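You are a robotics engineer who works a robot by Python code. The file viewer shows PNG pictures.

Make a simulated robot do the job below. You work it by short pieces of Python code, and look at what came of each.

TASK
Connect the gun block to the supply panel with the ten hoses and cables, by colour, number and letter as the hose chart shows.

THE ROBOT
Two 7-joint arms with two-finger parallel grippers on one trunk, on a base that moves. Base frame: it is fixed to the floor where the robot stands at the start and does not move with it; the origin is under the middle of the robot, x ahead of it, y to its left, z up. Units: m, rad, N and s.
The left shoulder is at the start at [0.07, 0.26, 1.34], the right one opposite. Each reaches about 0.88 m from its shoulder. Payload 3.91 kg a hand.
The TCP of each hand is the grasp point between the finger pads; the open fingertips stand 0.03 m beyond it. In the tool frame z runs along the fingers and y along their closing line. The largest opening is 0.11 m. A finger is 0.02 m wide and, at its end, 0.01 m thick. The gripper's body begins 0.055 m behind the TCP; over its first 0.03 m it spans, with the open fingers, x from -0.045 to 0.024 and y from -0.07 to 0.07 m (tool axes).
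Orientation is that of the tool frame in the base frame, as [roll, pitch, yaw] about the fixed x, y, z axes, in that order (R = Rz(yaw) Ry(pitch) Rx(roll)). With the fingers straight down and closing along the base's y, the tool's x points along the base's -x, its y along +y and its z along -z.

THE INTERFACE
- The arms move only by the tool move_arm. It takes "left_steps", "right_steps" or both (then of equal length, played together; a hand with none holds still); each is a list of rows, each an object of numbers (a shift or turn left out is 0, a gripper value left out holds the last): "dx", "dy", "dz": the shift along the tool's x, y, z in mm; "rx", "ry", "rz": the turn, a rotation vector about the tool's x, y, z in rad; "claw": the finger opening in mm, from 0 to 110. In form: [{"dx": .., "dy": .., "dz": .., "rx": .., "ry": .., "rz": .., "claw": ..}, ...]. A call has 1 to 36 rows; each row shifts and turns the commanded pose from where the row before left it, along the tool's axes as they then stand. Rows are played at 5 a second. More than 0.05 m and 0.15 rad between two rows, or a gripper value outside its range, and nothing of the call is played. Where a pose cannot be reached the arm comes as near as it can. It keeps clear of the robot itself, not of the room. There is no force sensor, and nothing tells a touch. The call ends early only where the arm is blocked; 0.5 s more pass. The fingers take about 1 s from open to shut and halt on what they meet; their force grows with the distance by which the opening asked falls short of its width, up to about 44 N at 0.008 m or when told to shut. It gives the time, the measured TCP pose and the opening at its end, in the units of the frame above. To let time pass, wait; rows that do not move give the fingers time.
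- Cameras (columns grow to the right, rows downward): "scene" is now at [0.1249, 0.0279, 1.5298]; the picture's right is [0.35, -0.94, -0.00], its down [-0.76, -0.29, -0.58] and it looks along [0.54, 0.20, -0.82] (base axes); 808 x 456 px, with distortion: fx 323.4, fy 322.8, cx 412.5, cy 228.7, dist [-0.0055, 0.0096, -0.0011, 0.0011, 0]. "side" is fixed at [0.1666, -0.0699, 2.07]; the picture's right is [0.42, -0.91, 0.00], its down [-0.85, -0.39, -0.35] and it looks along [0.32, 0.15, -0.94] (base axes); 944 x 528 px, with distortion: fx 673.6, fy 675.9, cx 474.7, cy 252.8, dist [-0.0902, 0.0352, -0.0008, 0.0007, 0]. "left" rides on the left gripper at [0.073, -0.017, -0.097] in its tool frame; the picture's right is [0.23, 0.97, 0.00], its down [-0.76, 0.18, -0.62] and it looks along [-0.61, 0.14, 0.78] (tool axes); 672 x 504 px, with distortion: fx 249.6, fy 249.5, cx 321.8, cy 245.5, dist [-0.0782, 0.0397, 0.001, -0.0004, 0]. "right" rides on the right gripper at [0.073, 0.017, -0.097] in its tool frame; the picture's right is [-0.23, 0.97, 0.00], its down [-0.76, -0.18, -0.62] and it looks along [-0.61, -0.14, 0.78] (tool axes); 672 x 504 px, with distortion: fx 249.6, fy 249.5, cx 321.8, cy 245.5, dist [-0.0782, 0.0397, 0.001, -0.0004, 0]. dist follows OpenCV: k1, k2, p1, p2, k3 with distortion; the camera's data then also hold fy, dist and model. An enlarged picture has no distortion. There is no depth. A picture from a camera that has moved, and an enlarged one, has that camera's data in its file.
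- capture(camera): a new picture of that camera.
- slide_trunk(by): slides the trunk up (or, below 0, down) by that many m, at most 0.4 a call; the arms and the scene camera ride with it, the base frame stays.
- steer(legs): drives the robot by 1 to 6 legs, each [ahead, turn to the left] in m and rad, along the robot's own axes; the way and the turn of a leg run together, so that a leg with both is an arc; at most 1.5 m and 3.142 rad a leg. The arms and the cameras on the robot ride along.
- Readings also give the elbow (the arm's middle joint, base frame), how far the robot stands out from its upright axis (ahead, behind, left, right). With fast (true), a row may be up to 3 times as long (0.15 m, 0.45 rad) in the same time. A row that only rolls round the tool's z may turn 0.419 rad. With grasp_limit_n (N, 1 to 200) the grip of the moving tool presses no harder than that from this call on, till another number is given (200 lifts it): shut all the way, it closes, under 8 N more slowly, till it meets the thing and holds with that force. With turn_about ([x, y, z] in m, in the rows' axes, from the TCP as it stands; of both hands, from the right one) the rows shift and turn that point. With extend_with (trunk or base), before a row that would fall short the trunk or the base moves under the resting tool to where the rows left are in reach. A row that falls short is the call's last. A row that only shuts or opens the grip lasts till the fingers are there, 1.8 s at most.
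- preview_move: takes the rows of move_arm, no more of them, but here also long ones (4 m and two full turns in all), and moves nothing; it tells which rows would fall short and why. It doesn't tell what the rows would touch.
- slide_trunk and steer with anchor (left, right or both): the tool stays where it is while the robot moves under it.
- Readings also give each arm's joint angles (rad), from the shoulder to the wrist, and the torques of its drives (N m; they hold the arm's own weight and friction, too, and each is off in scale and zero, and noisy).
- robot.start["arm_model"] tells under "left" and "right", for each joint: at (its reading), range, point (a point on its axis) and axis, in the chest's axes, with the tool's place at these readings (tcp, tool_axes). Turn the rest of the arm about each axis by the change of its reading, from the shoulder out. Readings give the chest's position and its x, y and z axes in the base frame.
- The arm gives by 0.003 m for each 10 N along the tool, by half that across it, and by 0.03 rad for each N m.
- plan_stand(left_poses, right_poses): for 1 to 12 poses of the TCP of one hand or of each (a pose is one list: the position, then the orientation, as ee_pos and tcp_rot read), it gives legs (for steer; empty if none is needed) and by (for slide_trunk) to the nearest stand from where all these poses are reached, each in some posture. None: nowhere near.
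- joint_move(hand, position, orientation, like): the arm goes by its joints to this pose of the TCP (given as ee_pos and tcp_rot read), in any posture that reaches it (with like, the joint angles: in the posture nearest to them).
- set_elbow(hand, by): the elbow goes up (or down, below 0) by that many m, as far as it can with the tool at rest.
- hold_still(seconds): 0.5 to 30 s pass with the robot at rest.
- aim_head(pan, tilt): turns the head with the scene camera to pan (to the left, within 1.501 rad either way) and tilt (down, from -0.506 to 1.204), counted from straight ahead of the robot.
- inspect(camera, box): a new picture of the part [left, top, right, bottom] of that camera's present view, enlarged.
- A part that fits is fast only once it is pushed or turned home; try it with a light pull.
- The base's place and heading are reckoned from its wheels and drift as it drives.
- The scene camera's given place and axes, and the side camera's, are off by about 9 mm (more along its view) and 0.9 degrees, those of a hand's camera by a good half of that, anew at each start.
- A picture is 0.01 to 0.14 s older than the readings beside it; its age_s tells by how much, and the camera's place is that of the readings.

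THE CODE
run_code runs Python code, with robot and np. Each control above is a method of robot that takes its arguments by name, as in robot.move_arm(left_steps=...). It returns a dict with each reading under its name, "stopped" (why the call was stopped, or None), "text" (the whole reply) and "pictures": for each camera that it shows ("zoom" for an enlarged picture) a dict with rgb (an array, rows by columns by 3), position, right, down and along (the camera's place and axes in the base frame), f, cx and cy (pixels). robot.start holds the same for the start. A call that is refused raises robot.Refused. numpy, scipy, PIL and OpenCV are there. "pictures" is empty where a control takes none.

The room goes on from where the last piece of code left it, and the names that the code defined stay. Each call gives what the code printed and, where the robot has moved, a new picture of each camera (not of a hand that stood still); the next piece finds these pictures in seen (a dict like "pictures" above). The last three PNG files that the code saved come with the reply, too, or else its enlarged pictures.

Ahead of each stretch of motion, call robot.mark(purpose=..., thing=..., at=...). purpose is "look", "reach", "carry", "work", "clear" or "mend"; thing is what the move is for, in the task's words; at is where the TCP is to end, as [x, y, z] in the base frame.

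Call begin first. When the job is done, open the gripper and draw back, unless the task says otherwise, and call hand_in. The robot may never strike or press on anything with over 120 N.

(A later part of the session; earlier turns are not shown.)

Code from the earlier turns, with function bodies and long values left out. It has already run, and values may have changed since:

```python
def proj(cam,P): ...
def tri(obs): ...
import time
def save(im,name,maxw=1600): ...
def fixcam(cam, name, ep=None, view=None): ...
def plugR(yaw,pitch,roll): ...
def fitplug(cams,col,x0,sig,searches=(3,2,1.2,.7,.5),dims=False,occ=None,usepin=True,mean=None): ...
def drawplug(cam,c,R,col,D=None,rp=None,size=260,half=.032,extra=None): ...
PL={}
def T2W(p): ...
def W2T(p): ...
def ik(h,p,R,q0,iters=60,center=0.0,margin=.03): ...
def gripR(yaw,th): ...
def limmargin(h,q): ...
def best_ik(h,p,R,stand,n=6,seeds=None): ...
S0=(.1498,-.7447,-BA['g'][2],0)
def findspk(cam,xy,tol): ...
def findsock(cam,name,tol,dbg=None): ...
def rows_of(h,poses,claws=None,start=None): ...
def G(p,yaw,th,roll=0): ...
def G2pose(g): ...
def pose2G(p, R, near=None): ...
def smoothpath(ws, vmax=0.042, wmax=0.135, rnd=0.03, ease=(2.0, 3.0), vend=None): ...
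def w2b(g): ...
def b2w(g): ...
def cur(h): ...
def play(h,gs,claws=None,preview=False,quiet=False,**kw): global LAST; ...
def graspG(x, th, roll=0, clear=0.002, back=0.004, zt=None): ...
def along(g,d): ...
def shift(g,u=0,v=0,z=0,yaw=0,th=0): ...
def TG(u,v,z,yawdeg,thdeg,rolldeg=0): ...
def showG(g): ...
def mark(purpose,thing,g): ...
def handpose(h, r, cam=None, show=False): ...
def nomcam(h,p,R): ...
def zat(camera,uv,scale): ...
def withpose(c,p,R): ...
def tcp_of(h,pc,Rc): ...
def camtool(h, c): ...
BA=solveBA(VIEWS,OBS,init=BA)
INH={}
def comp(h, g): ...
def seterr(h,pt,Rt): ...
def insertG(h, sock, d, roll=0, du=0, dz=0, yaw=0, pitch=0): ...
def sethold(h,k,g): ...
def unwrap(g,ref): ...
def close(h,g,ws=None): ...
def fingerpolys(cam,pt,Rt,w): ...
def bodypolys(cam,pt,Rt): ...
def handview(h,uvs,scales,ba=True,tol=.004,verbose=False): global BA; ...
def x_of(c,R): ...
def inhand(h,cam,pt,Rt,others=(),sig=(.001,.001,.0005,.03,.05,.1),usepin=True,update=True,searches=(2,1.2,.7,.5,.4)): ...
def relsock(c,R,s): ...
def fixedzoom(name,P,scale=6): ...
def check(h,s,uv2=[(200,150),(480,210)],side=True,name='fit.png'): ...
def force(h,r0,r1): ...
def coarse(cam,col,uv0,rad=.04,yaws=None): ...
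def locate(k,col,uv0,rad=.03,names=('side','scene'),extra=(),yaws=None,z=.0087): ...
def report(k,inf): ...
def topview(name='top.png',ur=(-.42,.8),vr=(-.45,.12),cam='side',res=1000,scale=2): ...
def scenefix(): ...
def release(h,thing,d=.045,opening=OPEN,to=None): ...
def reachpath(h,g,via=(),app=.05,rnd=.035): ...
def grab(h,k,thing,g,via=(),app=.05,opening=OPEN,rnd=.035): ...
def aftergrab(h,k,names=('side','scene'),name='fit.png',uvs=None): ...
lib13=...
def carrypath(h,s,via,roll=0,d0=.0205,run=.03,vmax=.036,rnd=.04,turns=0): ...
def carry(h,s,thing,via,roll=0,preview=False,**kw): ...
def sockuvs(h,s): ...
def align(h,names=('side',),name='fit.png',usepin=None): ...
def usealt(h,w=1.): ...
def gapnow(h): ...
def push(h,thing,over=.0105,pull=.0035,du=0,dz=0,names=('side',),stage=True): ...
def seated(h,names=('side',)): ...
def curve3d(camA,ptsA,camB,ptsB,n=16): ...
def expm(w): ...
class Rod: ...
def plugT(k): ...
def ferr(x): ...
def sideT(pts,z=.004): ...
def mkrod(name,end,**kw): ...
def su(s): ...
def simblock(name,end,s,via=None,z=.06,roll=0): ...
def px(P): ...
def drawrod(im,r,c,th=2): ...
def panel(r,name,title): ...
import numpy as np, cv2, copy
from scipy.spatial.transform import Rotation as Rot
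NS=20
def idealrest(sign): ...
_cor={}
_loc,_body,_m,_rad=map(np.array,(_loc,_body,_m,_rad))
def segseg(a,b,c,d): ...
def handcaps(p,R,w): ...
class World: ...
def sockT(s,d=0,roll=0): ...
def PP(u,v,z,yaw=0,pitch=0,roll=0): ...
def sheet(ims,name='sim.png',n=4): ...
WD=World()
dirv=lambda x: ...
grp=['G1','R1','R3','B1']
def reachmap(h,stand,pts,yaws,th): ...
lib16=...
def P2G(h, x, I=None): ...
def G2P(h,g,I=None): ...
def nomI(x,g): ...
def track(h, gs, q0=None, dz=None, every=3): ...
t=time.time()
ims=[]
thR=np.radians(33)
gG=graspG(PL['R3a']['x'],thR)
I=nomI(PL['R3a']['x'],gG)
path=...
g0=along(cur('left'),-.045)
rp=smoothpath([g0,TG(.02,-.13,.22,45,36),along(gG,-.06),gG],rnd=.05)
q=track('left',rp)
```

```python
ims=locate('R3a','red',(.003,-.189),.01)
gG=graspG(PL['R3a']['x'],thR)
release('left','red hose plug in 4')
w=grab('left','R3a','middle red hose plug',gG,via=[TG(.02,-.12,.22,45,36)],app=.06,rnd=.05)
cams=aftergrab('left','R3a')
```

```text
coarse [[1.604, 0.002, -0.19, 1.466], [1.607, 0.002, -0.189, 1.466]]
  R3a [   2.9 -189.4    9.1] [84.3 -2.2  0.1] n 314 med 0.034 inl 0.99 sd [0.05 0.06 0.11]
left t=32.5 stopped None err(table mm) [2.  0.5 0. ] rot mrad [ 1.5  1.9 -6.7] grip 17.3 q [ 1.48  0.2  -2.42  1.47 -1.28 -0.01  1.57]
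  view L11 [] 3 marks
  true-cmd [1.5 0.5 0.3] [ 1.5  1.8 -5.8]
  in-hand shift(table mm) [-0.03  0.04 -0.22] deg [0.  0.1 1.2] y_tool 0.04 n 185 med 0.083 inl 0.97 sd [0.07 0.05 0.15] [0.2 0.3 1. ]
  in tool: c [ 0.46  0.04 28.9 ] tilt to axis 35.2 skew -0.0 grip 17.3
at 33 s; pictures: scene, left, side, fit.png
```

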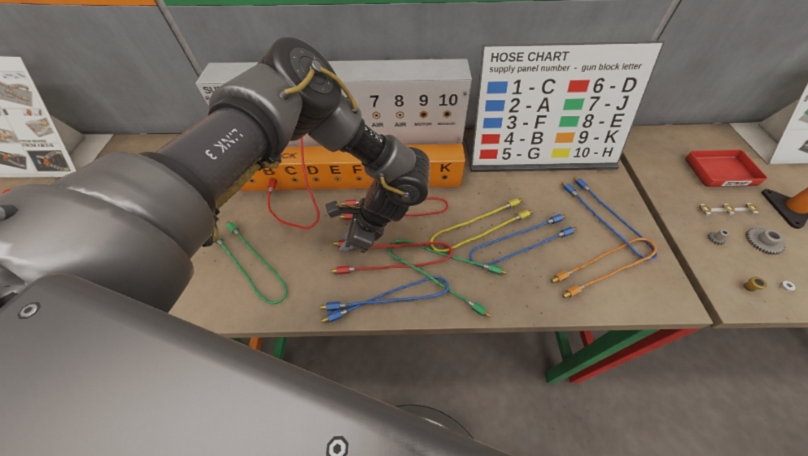

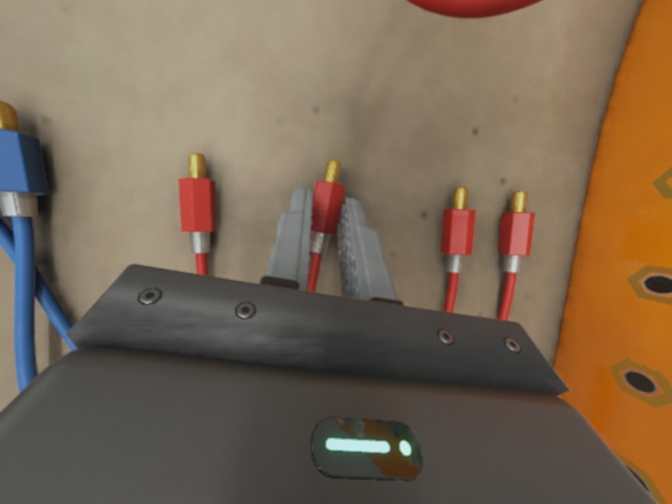

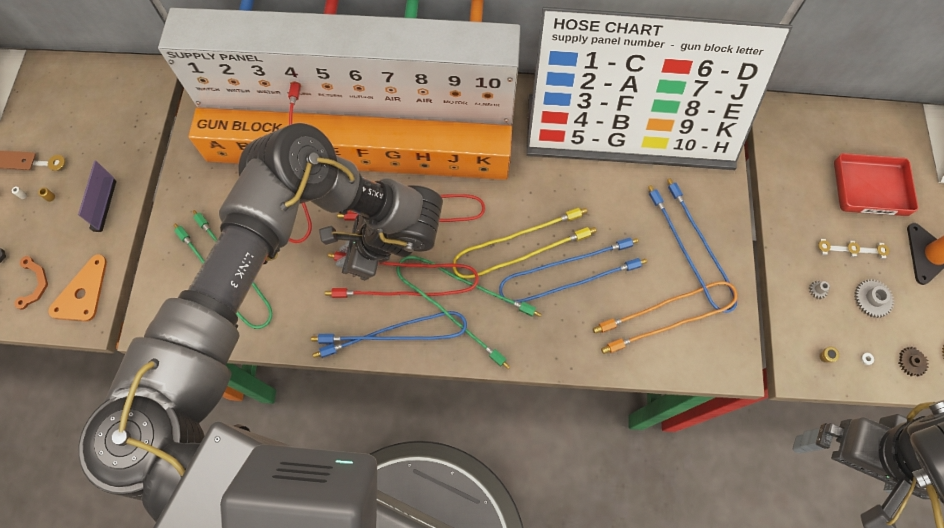

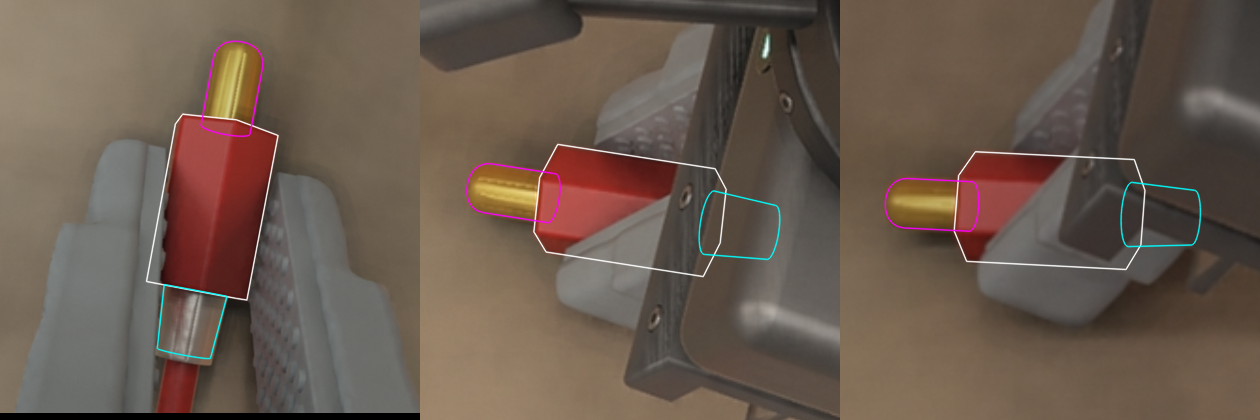

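```python
path=smoothpath([cur('left')]+[P2G('left',v) for v in [PP(.02,-.19,.13,83),PP(.11,-.19,.38,80),PP(.115,-.19,.485,76)]],vmax=.036,rnd=.06,ease=(2.5,4))
mark('carry','middle red hose, out from under the green hose, to gun block D',insertG('left','D',0))
r=play('left',path)
z=zat('scene',(390,250),2.5);save(z['rgb'],'a.png')
```

```text
left t=36.3 stopped None err(table mm) [ 0.8 -1.  -0.6] rot mrad [1.5 0.8 0.2] grip 17.3 q [ 2.53 -0.18 -2.56  1.51 -1.46  0.93  1.03]
at 36 s; pictures: scene, left, side, a.png
```

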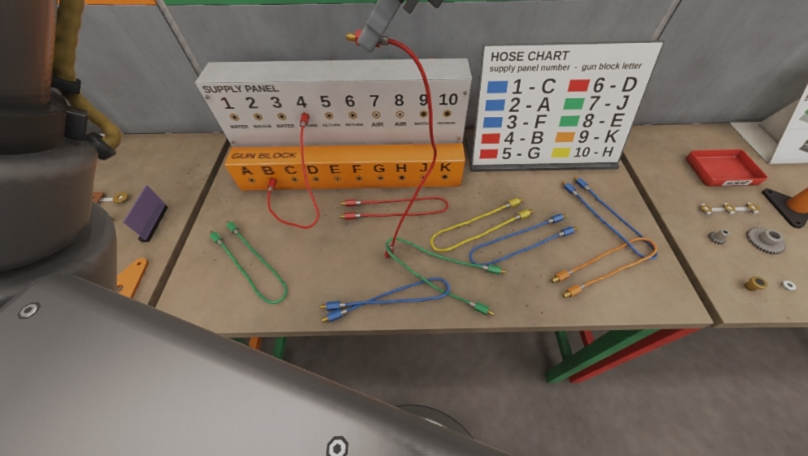

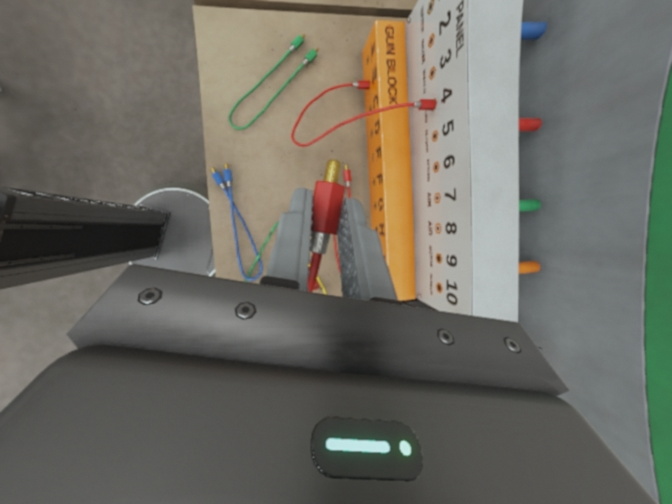

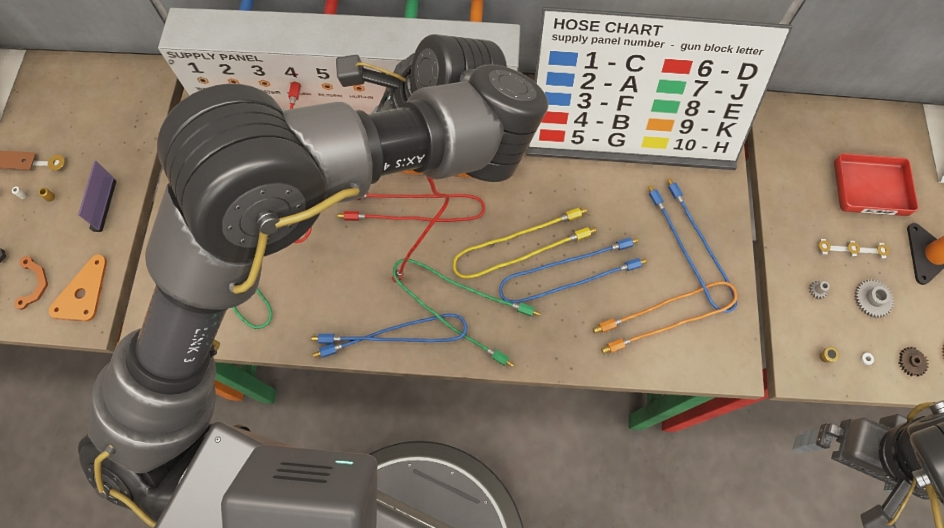

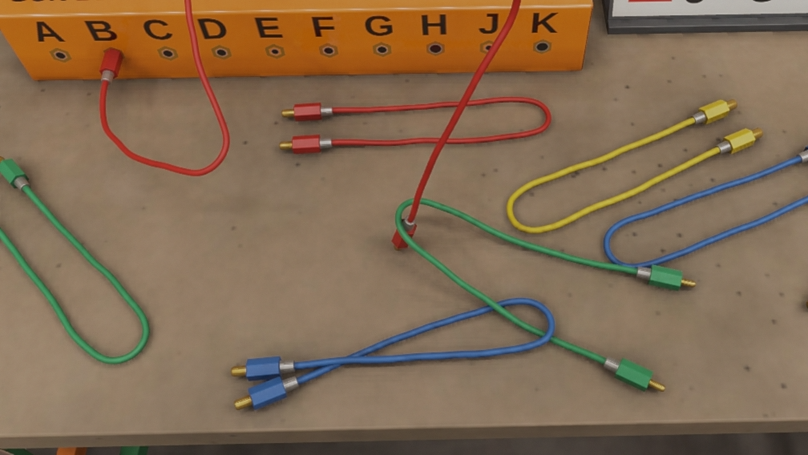

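```python
a=fixcam(zat('side',(415,270),6),'side');b=fixcam(zat('scene',(400,245),6),'scene')
save(a['rgb'],'a.png');save(b['rgb'],'b.png')
```

```text
at 36 s; pictures: a.png, b.png
```

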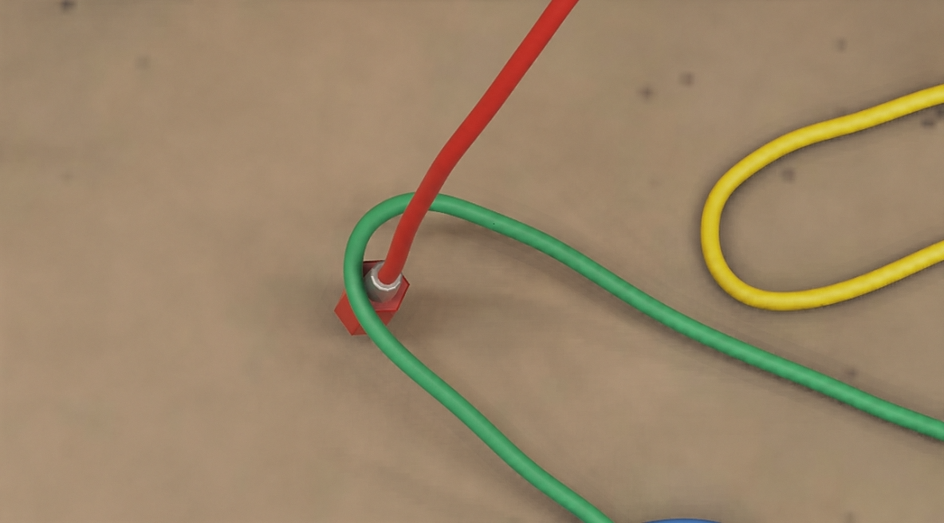

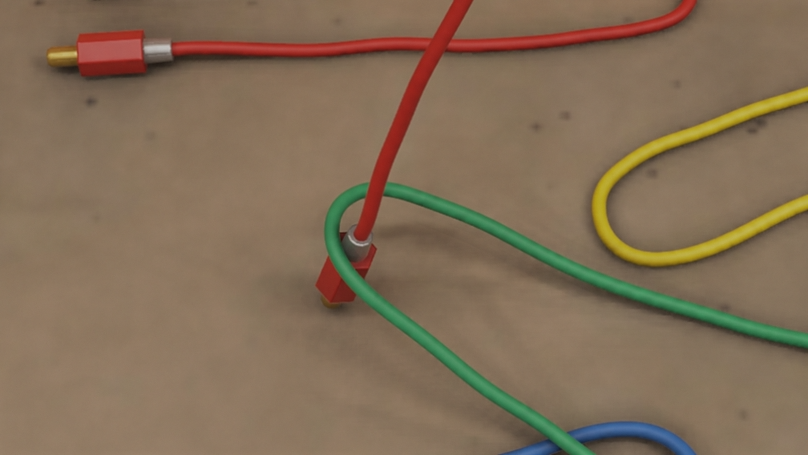

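```python
path=smoothpath([cur('left'),P2G('left',PP(.14,-.16,.51,35))],vmax=.036,ease=(2,3))
r=play('left',path)
z=zat('scene',(400,240),2.5);save(z['rgb'],'a.png')
```

```text
left t=38.6 stopped None err(table mm) [ 1.2 -1.2  1.1] rot mrad [ 4.9 -3.2  0.9] grip 17.3 q [ 2.66 -0.02 -2.4   1.74 -1.24  0.57  0.71]
at 39 s; pictures: scene, left, side, a.png
```

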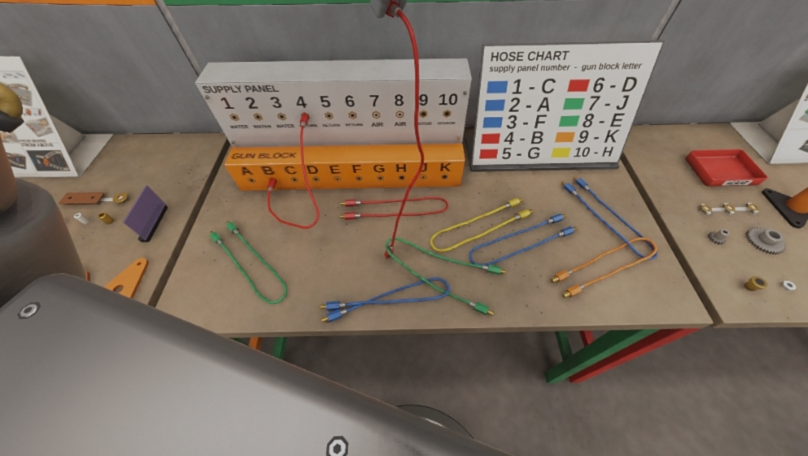

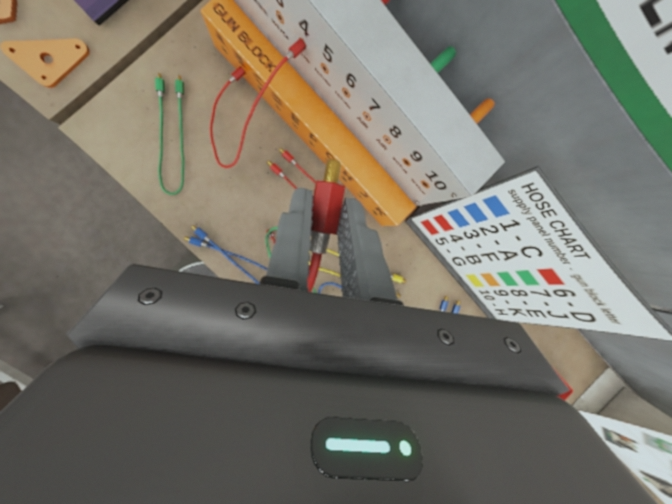

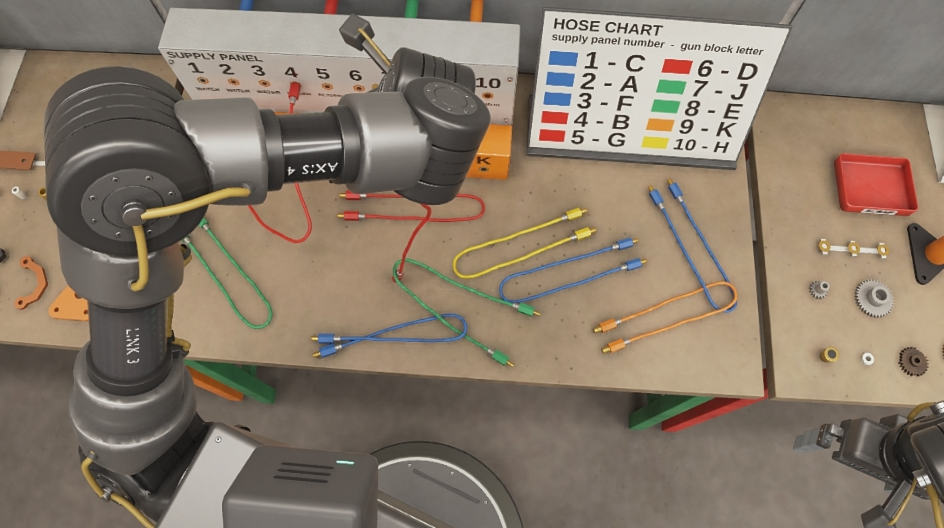

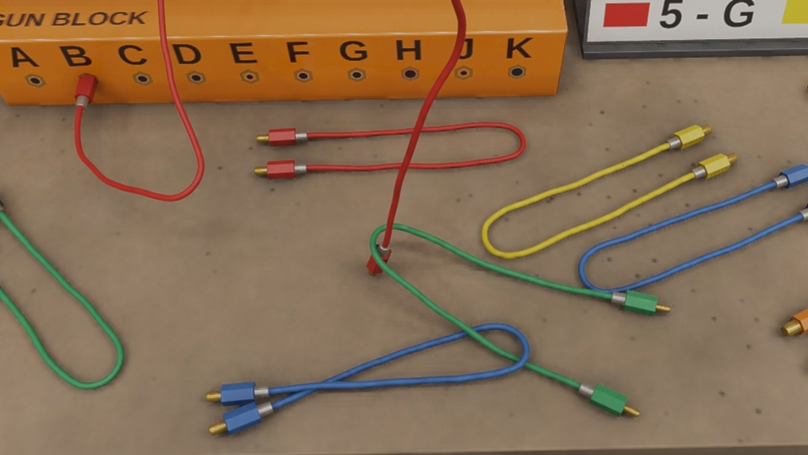

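```python
a=fixcam(zat('side',(410,255),6),'side');b=fixcam(zat('scene',(400,235),6),'scene')
c=fixcam(zat('scene',(400,130),1.7),'scene')
save(np.hstack([a['rgb'][:455,150:700],b['rgb'][:,150:600]]),'a.png');save(c['rgb'],'b.png')
```

```text
at 39 s; pictures: a.png, b.png
```

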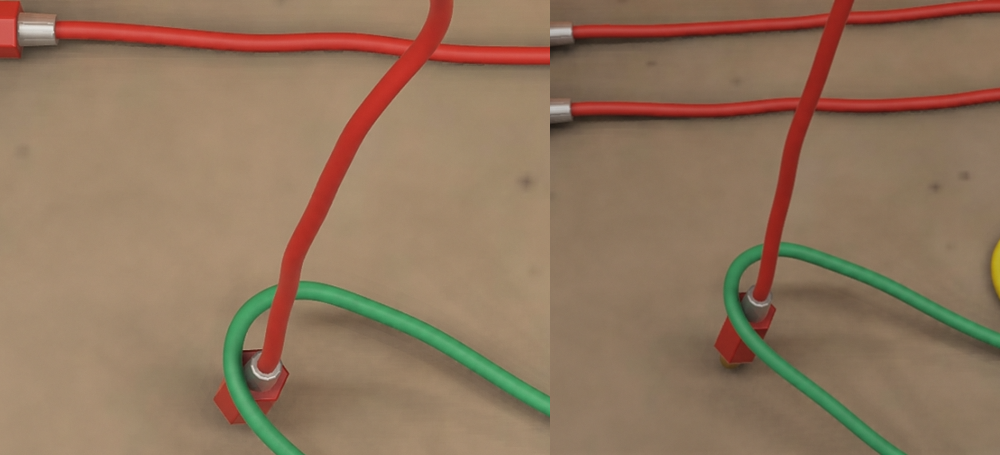

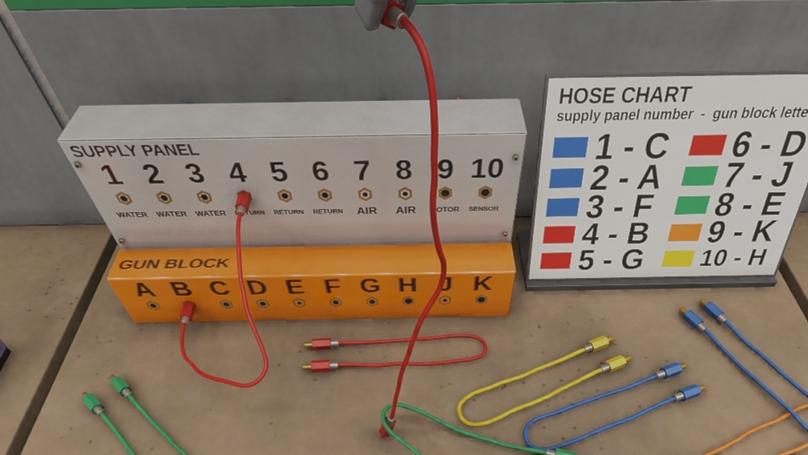

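```python
def T2(ca,pa,cb,pb):
    p,e=tri([(ca,pa),(cb,pb)]);return (W2T(p)*1e3).round(),round(e[0]*1e3,1)
print('ferrule end',T2(a,(267+150,365),b,(760-550+150,297)))
print('green apex',T2(a,(232+150,360),b,(731-550+150,298)))
x,inf=fitplug([a,b],'red',[*(T2W(T2(a,(267+150,365),b,(360,297))[0]/1e3)+np.array([-.003,.008,-.023])),BA['g'][2]+np.radians(90),np.radians(-68),0],[.005,.005,.005,.5,.3,.5],usepin=False)
print((W2T(x[:3])*1e3).round(),np.degrees(x[3:]-[BA['g'][2],0,0]).round(),inf['inl'])
save(np.hstack([drawplug(cm,*inf['un'][:2],'red',size=400) for cm in(a,b)]),'fit.png')
```

```text
ferrule end (array([ 122., -225.,   50.]), np.float64(0.0))
green apex (array([ 111., -223.,   47.]), np.float64(0.0))
[ 115. -225.   28.] [ 85. -73. -17.] 0.8380281690140845
at 39 s; pictures: fit.png
```

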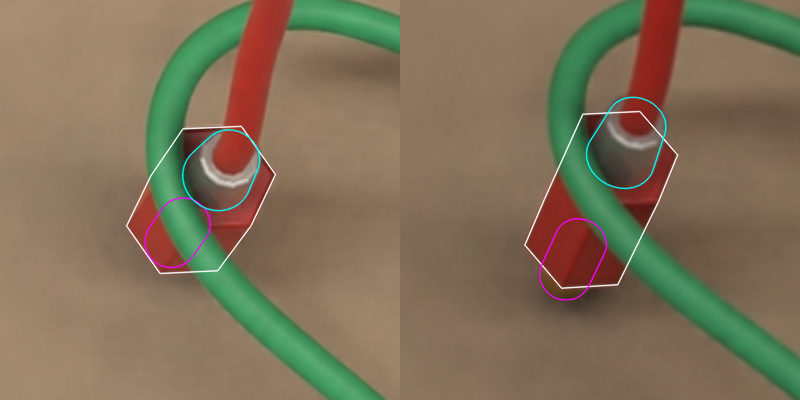

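```python
path=smoothpath([cur('left'),P2G('left',PP(.245,-.2,.55,25))],vmax=.036,ease=(1.5,2.5))
r=play('left',path)
z=zat('scene',(420,240),2.5);save(z['rgb'],'a.png')
```

```text
left t=40.2 stopped None err(table mm) [-0.6  1.4  0.5] rot mrad [-3.5 -4.   4.7] grip 17.3 q [ 2.7  -0.21 -2.31  1.51 -1.26  0.71  0.55]
at 41 s; pictures: scene, left, side, a.png
```

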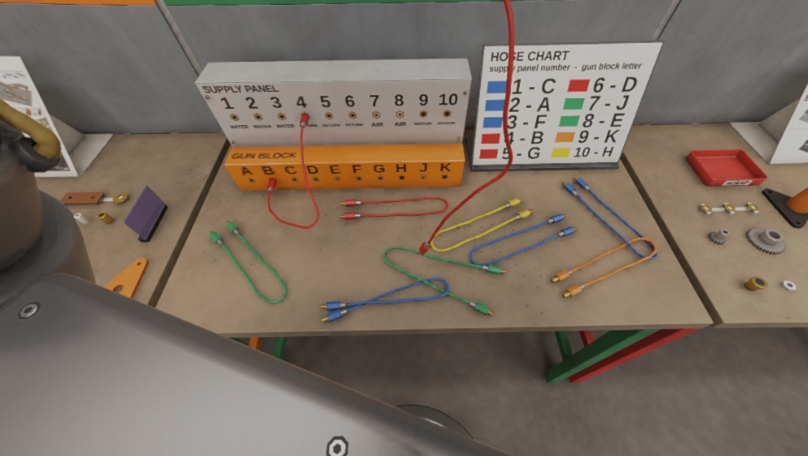

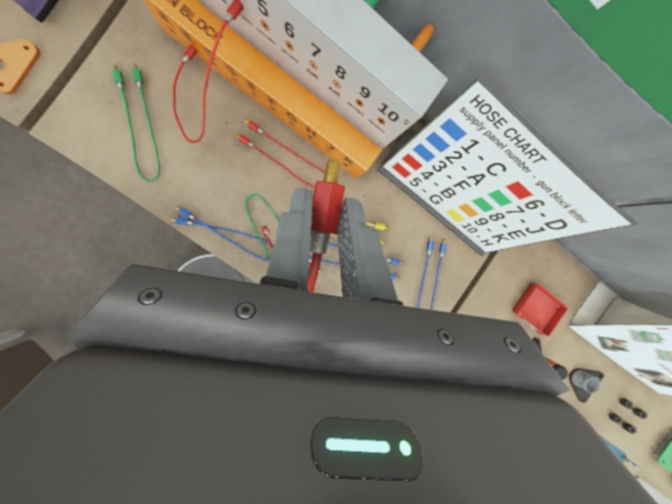

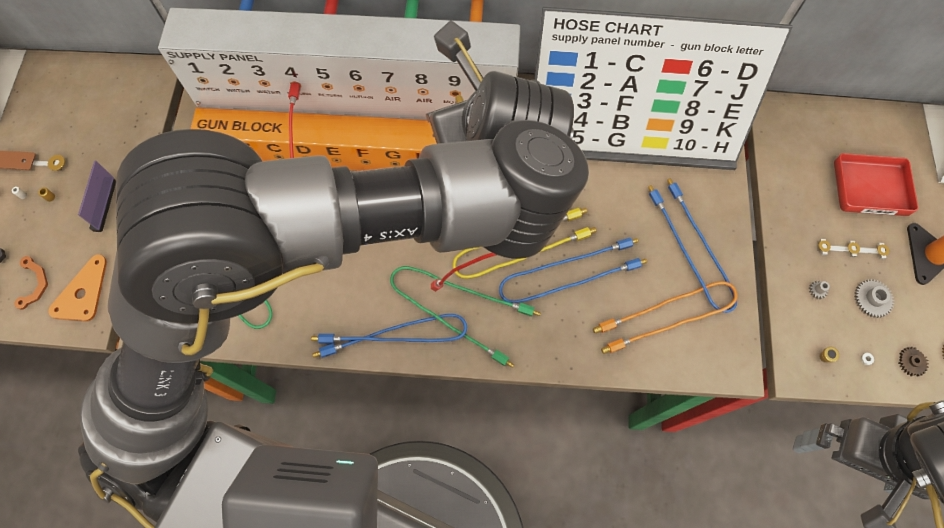

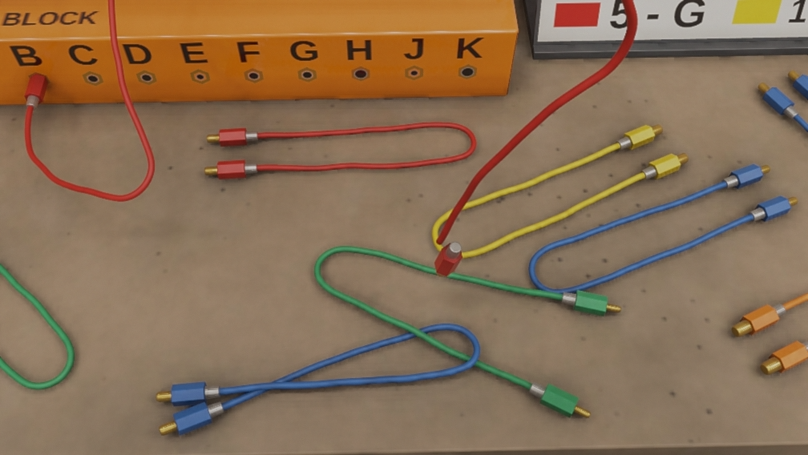

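```python
time.sleep(3)
a=fixcam(zat('side',(460,270),4),'side');b=fixcam(zat('scene',(470,135),1.65),'scene')
save(a['rgb'],'a.png');save(b['rgb'],'b.png')
```

```text
at 44 s; pictures: a.png, b.png
```

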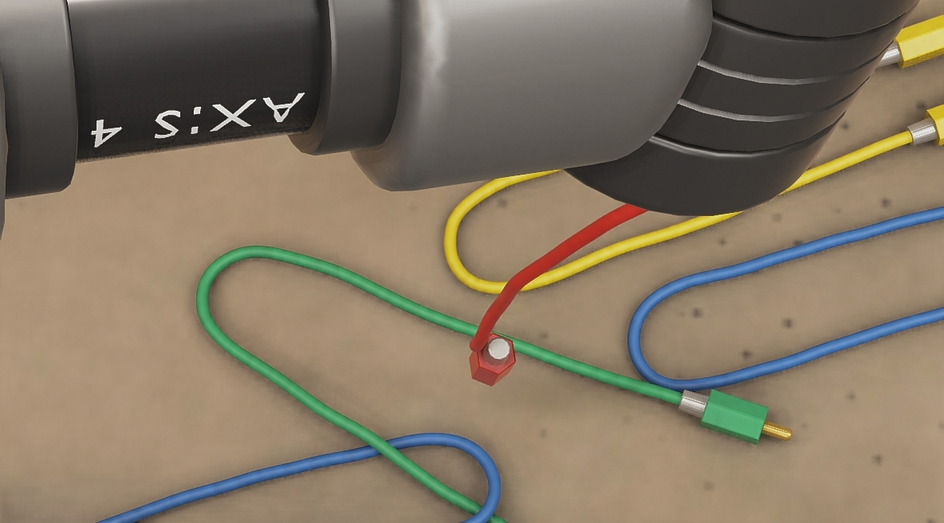

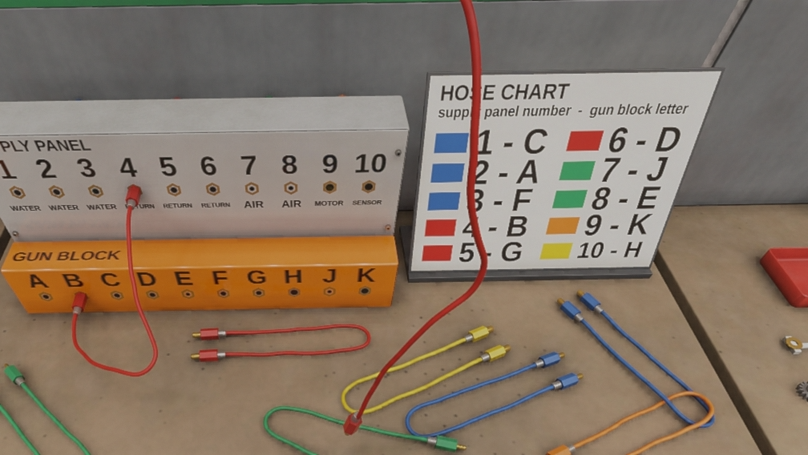

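```python
a=fixcam(zat('side',(440,285),6),'side');b=fixcam(zat('scene',(430,245),6),'scene')
s=robot.capture(camera='left')['pictures']['left'];l=zat('left',(275,235),6)
save(np.hstack([a['rgb'][:455,250:700],b['rgb'][:,200:650],l['rgb'][:455,100:550]]),'a.png')
```

```text
at 49 s; pictures: a.png
```

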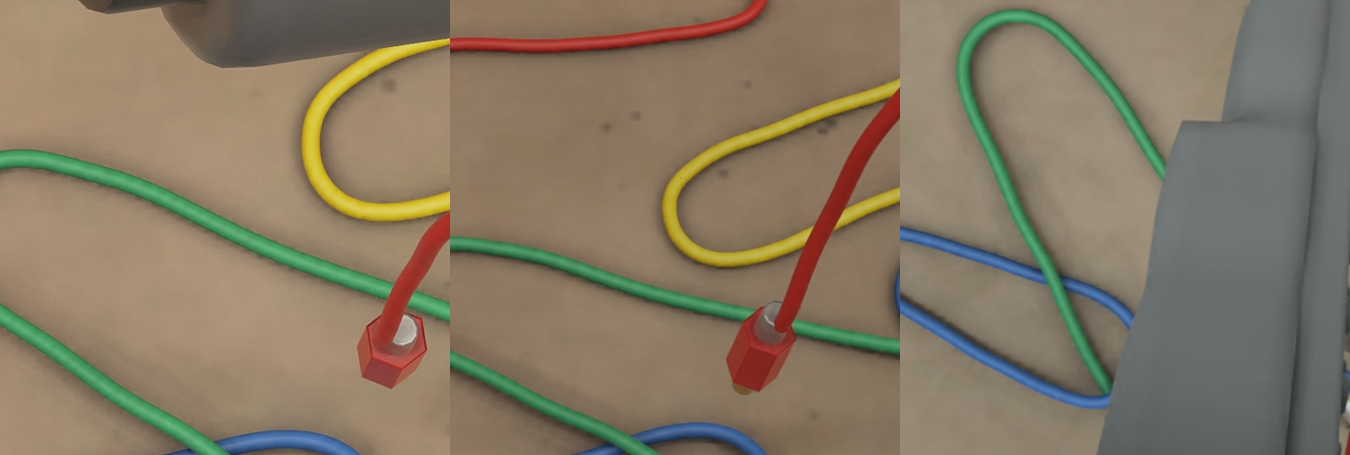

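```python
b=fixcam(zat('scene',(470,135),1.65),'scene');im=b['rgb'].copy()
w0=WD.only(['R3']);w0.move('R3',0,[PP(.1,-.19,.3,80),PP(.245,-.2,.55,25)],ds=.012)
def setmp(mp):
    for e in(0,1):_m[_cor[e]]=mp/8
for mp,c in[(.012,(255,255,255)),(.024,(255,255,0)),(.04,(0,255,255)),(.06,(255,0,255))]:
    setmp(mp);w0.settle(60);X=w0.pts(w0.x,w0.R)[0][0];print(mp,(w0.plug('R3',1)[:3]*1e3).round(),np.degrees(w0.plug('R3',1)[3:]).round())
    uv=proj(b,T2W(np.vstack([X[:NS+1],w0.plug('R3',1)[:3]])));cv2.polylines(im,[(uv*16).astype(np.int32)],False,c,1,cv2.LINE_AA,4)
save(im,'a.png')
```

```text
0.012 [ 248. -283.  171.] [ 47. -72. -54.]
0.024 [ 263. -290.  126.] [ 64. -82. -67.]
0.04 [ 270. -284.   97.] [ 84. -86. -79.]
0.06 [ 272. -274.   79.] [ 99. -88. -85.]
at 52 s; pictures: a.png
```

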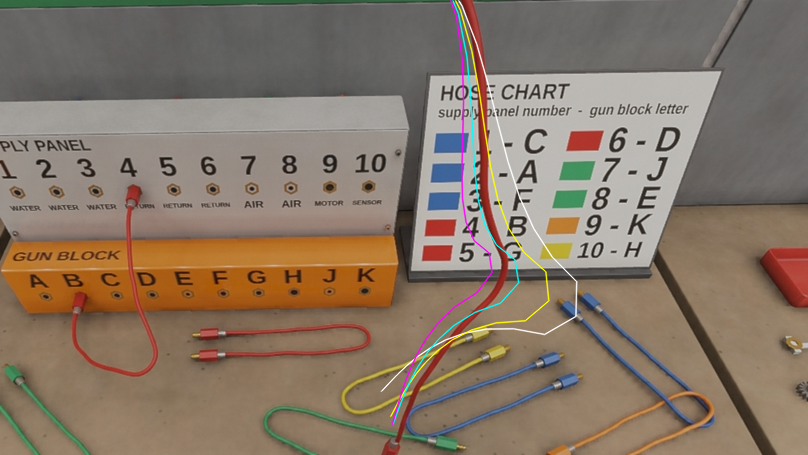

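```python
setmp(.035);WD.mu=.23;WD.fn=np.tile(_m*9.81,(len(WD.names),1))
def resync(n,line2d,za=None,zs=None):
    # put hose n of the model on a traced table line (ferrule a ... ferrule b)
    a,b=plugT(n+'a'),plugT(n+'b');zs=zs or [0]*len(line2d)
    ln=np.array([[*ferr(a),.0085]]+[[*p,.0033+.0085*z] for p,z in zip(line2d,zs)]+[[*ferr(b),.0085]]);i=WD.names.index(n)
    w=World();w.add(n,ln,dirv(a),dirv(b),1);WD.x[i],WD.R[i]=w.x[0],w.R[0]
w0.mu=.23;w0.settle(40);WD.merge(w0)
def simcarry(h,name,e,s,vias,roll,grp,rnd=None,nsn=3,I=None,g0=None,ds=.006,base=None,**kw):
    I=I or INH[h];g0=cur(h) if g0 is None else g0;gi=P2G(h,sockT(s,.02,np.radians(roll)),I);th_=np.arctan2(I['R'][2,0],I['R'][0,0])
    gi[3]+=2*np.pi*kw.get('turns',0)
    path=smoothpath([g0]+[P2G(h,v,I) for v in vias]+[shift(gi,v=-.03),gi],rnd=list(rnd or [.05]*len(vias))+[.016],ease=(2.5,4),vmax=.036)
    ps=[G2P(h,g,I) for g in path];last=sockT(s,0,np.radians(roll));last[3]=ps[-1][3];ps.append(last);w=(base or WD).only(grp);ims=[]
    for ch in np.array_split(np.array(ps),nsn):
        for c_ in ch:
            x=w.plug(name,e);c_=c_.copy();w.move2(name,e,c_,ds,th_)
        ims.append(w.draw())
    w.hand=None;w.hold=None;w.last=None;w.settle(15);ims.append(w.draw());w.tell();print('  rows',len(path),'max contact %.2f'%w.maxf)
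    return w,ims,path
def move2(s,nm,e,b,ds,th):
    a=getattr(s,'last',None)
    if a is None:a=s.plug(nm,e);a[3]+=2*np.pi*np.round((b[3]-a[3])/2/np.pi);s.hand=None
    s.hold=(nm,e);n=max(1,int(np.ceil(max(np.linalg.norm(b[:3]-a[:3]),.15*np.linalg.norm(b[3:]-a[3:]))/ds)))
    for t in np.arange(1,n+1)/n:
        x=a+(b-a)*t;s.setfix(nm,e,x);R=plugR(x[3]+np.pi/2,x[4],x[5])@gripR(0,th);s.step(handcaps(x[:3]-R@np.array([-.002,0,.028]),R,.0175))
    s.last=b
World.move2=move2
ims=[]
for vias in([PP(-.05,-.2,.53,25),PP(-.02,-.18,.3,20),PP(0,-.14,.15,12,0,12),PP(-.02,-.075,.055,0,0,22)],
            [PP(-.09,-.18,.53,0),PP(-.03,-.19,.3,0),PP(0,-.15,.15,0,0,12),PP(-.02,-.075,.055,0,0,22)]):
    w,im,path=simcarry('left','R3',0,'D',vias,22,['R3','B1','R1','G1','G2'],rnd=[.06,.06,.05,.035],nsn=3);ims+=im
sheet(ims)
```

```text
R3 fixed | [-205 -150    8] [71  0  0]
  B1 [  -4 -348    8] [98 -1  1] | [   3 -371    8] [114   1   1]
  R1 fixed | fixed
  G1 [-320 -164    8] [46  0  0] | [-288 -133    8] [44  0  0]
  G2 [ 360 -268    8] [-108    0    0] | [ 309 -361    8] [-128    0    0]
  rows 28 max contact 0.38
  R3 fixed | [-202 -186    8] [83  0  0]
  B1 [  -4 -347    8] [98 -1  1] | [   3 -371    8] [114   1   1]
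  R1 fixed | fixed
  G1 [-320 -164    8] [46  0  0] | [-288 -133    8] [44  0  0]
  G2 [ 360 -268    8] [-108    0    0] | [ 309 -361    8] [-128    0    0]
  rows 29 max contact 0.38
at 52 s; pictures: sim.png
```

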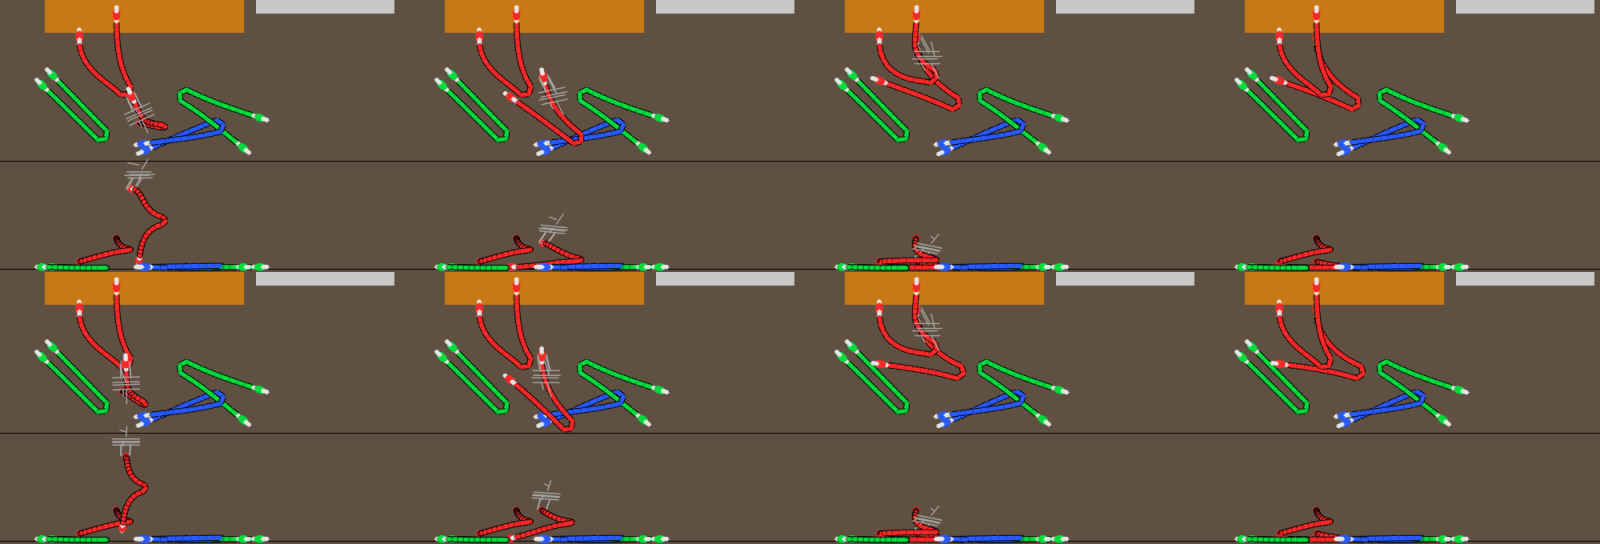

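```python
ims=[]
for vias in([PP(-.08,-.2,.52,30),PP(.02,-.08,.33,30),PP(.03,-.07,.15,20,0,12),PP(-.02,-.07,.055,0,0,22)],
            [PP(-.09,-.23,.52,55),PP(.02,-.11,.33,50),PP(.03,-.08,.15,25,0,12),PP(-.02,-.07,.055,0,0,22)]):
    w,im,path=simcarry('left','R3',0,'D',vias,22,['R3','B1','R1','G1','G2'],rnd=[.04,.06,.05,.035],nsn=3);ims+=im
sheet(ims)
```

```text
R3 fixed | [-154 -252    8] [108   1   0]
  B1 [  -4 -348    8] [98 -1  1] | [   3 -371    8] [114   1   1]
  R1 fixed | fixed
  G1 [-320 -164    8] [41  0  0] | [-288 -133    8] [38  0  0]
  G2 [ 360 -268    8] [-108    0    0] | [ 309 -360    8] [-128    0    0]
  rows 29 max contact 0.38
  R3 fixed | [-131 -276    8] [119   0   0]
  B1 [  -4 -347    8] [98 -1  1] | [   3 -371    8] [114   1   1]
  R1 fixed | fixed
  G1 [-320 -163    8] [41  0  0] | [-287 -133    8] [39  0  0]
  G2 [ 360 -268    8] [-108    0    0] | [ 309 -360    8] [-128    0    0]
  rows 30 max contact 0.29
at 52 s; pictures: sim.png
```

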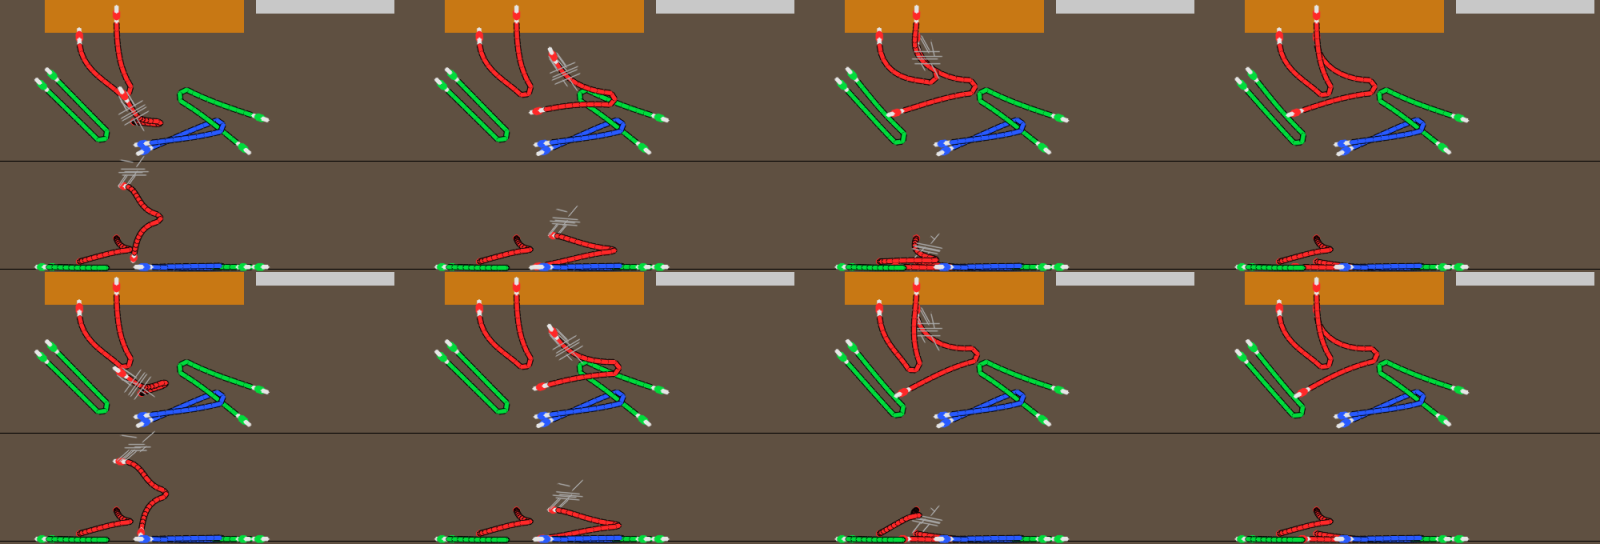

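```python
vias=[PP(-.045,-.215,.525,35),PP(.03,-.09,.33,33),PP(.03,-.08,.15,20,0,12),PP(-.025,-.075,.055,0,0,22)]
carry('left','D','middle red hose plug to gun block D',[P2G('left',v) for v in vias],roll=np.radians(22),rnd=[.05,.06,.05,.035],vmax=.034)
cams=align('left',names=('side',))
```

```text
left t=58.8 stopped None err(table mm) [-0.6  1.7 -0.8] rot mrad [-2.5 -1.6  2.4] grip 17.3 q [ 1.45  0.71 -2.18  1.58 -1.01 -0.79 -0.41]
  view L12 ['C', 'D', 'E'] 0 marks
  true-cmd [-0.   1.9 -0.7] [-3.3 -2.6  0.9]
  tip-socket u 0.09 z -1.42, face gap 18.53, yaw 0.1 pitch -0.2
  in-hand shift(table mm) [ 0.09 -0.04  0.06] deg [ 0.1  0.  -0.5] y_tool 0.10 n 29 med 0.015 inl 0.93 sd [0.06 0.12 0.27] [0.4 0.6 0.9]
  tip-socket u 0.11 z -1.33, face gap 18.57, yaw 0.2 pitch -0.1
at 59 s; pictures: scene, left, side, fit.png
```

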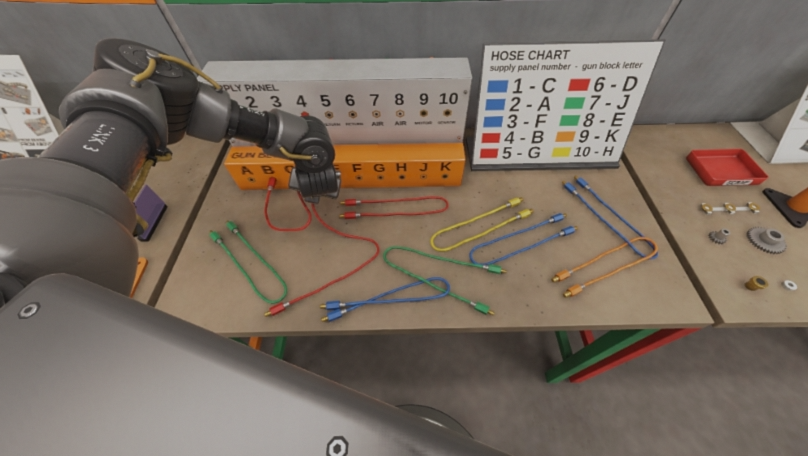

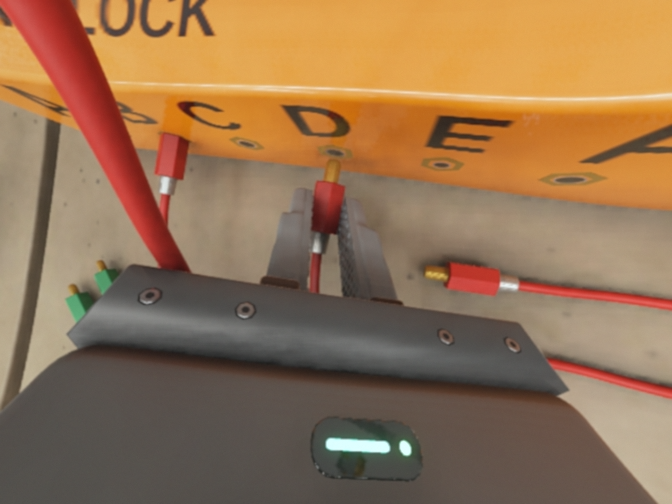

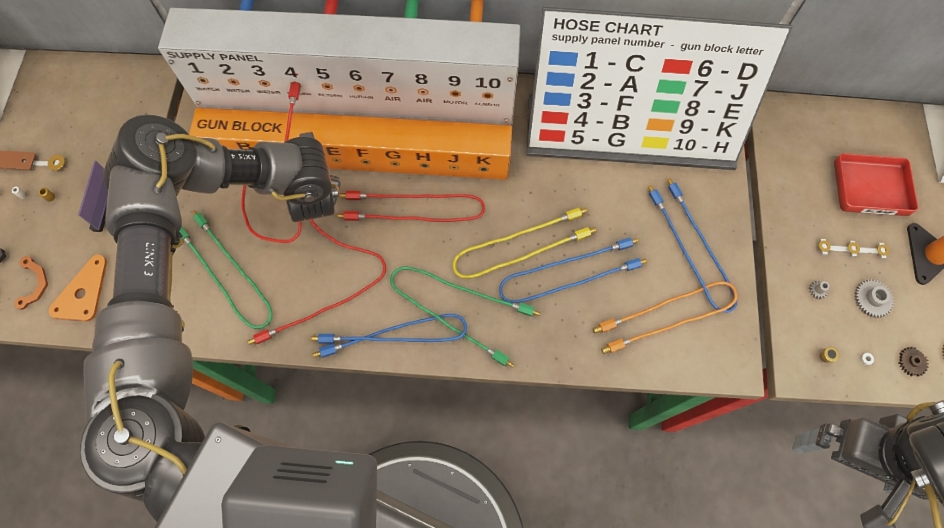

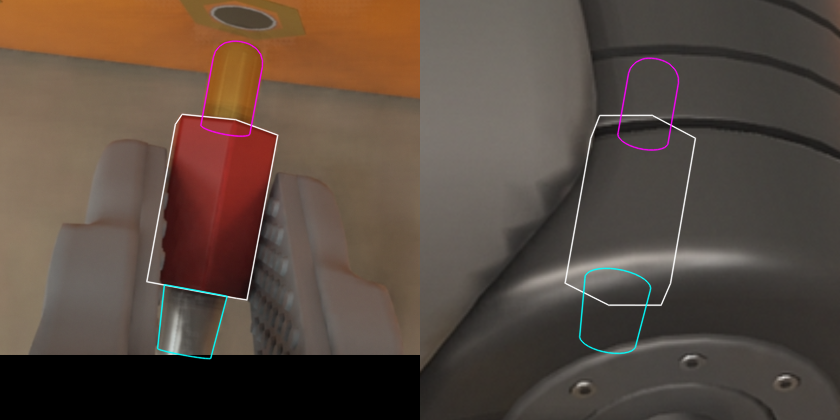

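```python
lib13=lib13.replace("play(h,first+[g(.007)],quiet=True)","play(h,first+[g(.005)],quiet=True)").replace("if gp>.011:","if gp>.0118:").replace("pull=.0035","pull=.003");exec(lib13)
ok=push('left','red hose plug into gun block D',names=());print(ok)
tv=topview(ur=(-.42,.7),res=1100,scale=1.5)
```

```text
entered: gap 10.0
  pressed: gap -1.1 force [-0.2 16.7  1.9]
  pulled: gap -1.1 force [ 1.  -8.   3.4]
  view L13 [] 0 marks
  true-cmd [-0.8  5.5 -0.5] [-0.2 -5.3 -5.4]
  in-hand shift(table mm) [ 0.06 -0.06 -0.06] deg [ 0.1  0.  -0.3] y_tool 0.12 n 25 med 0.010 inl 1.00 sd [0.07 0.16 0.41] [0.5 0.8 0.9]
  tip-socket u -0.41 z 0.30, face gap -0.68, yaw -0.3 pitch 0.2
True
at 62 s; pictures: scene, left, side, seat.png, top.png
```

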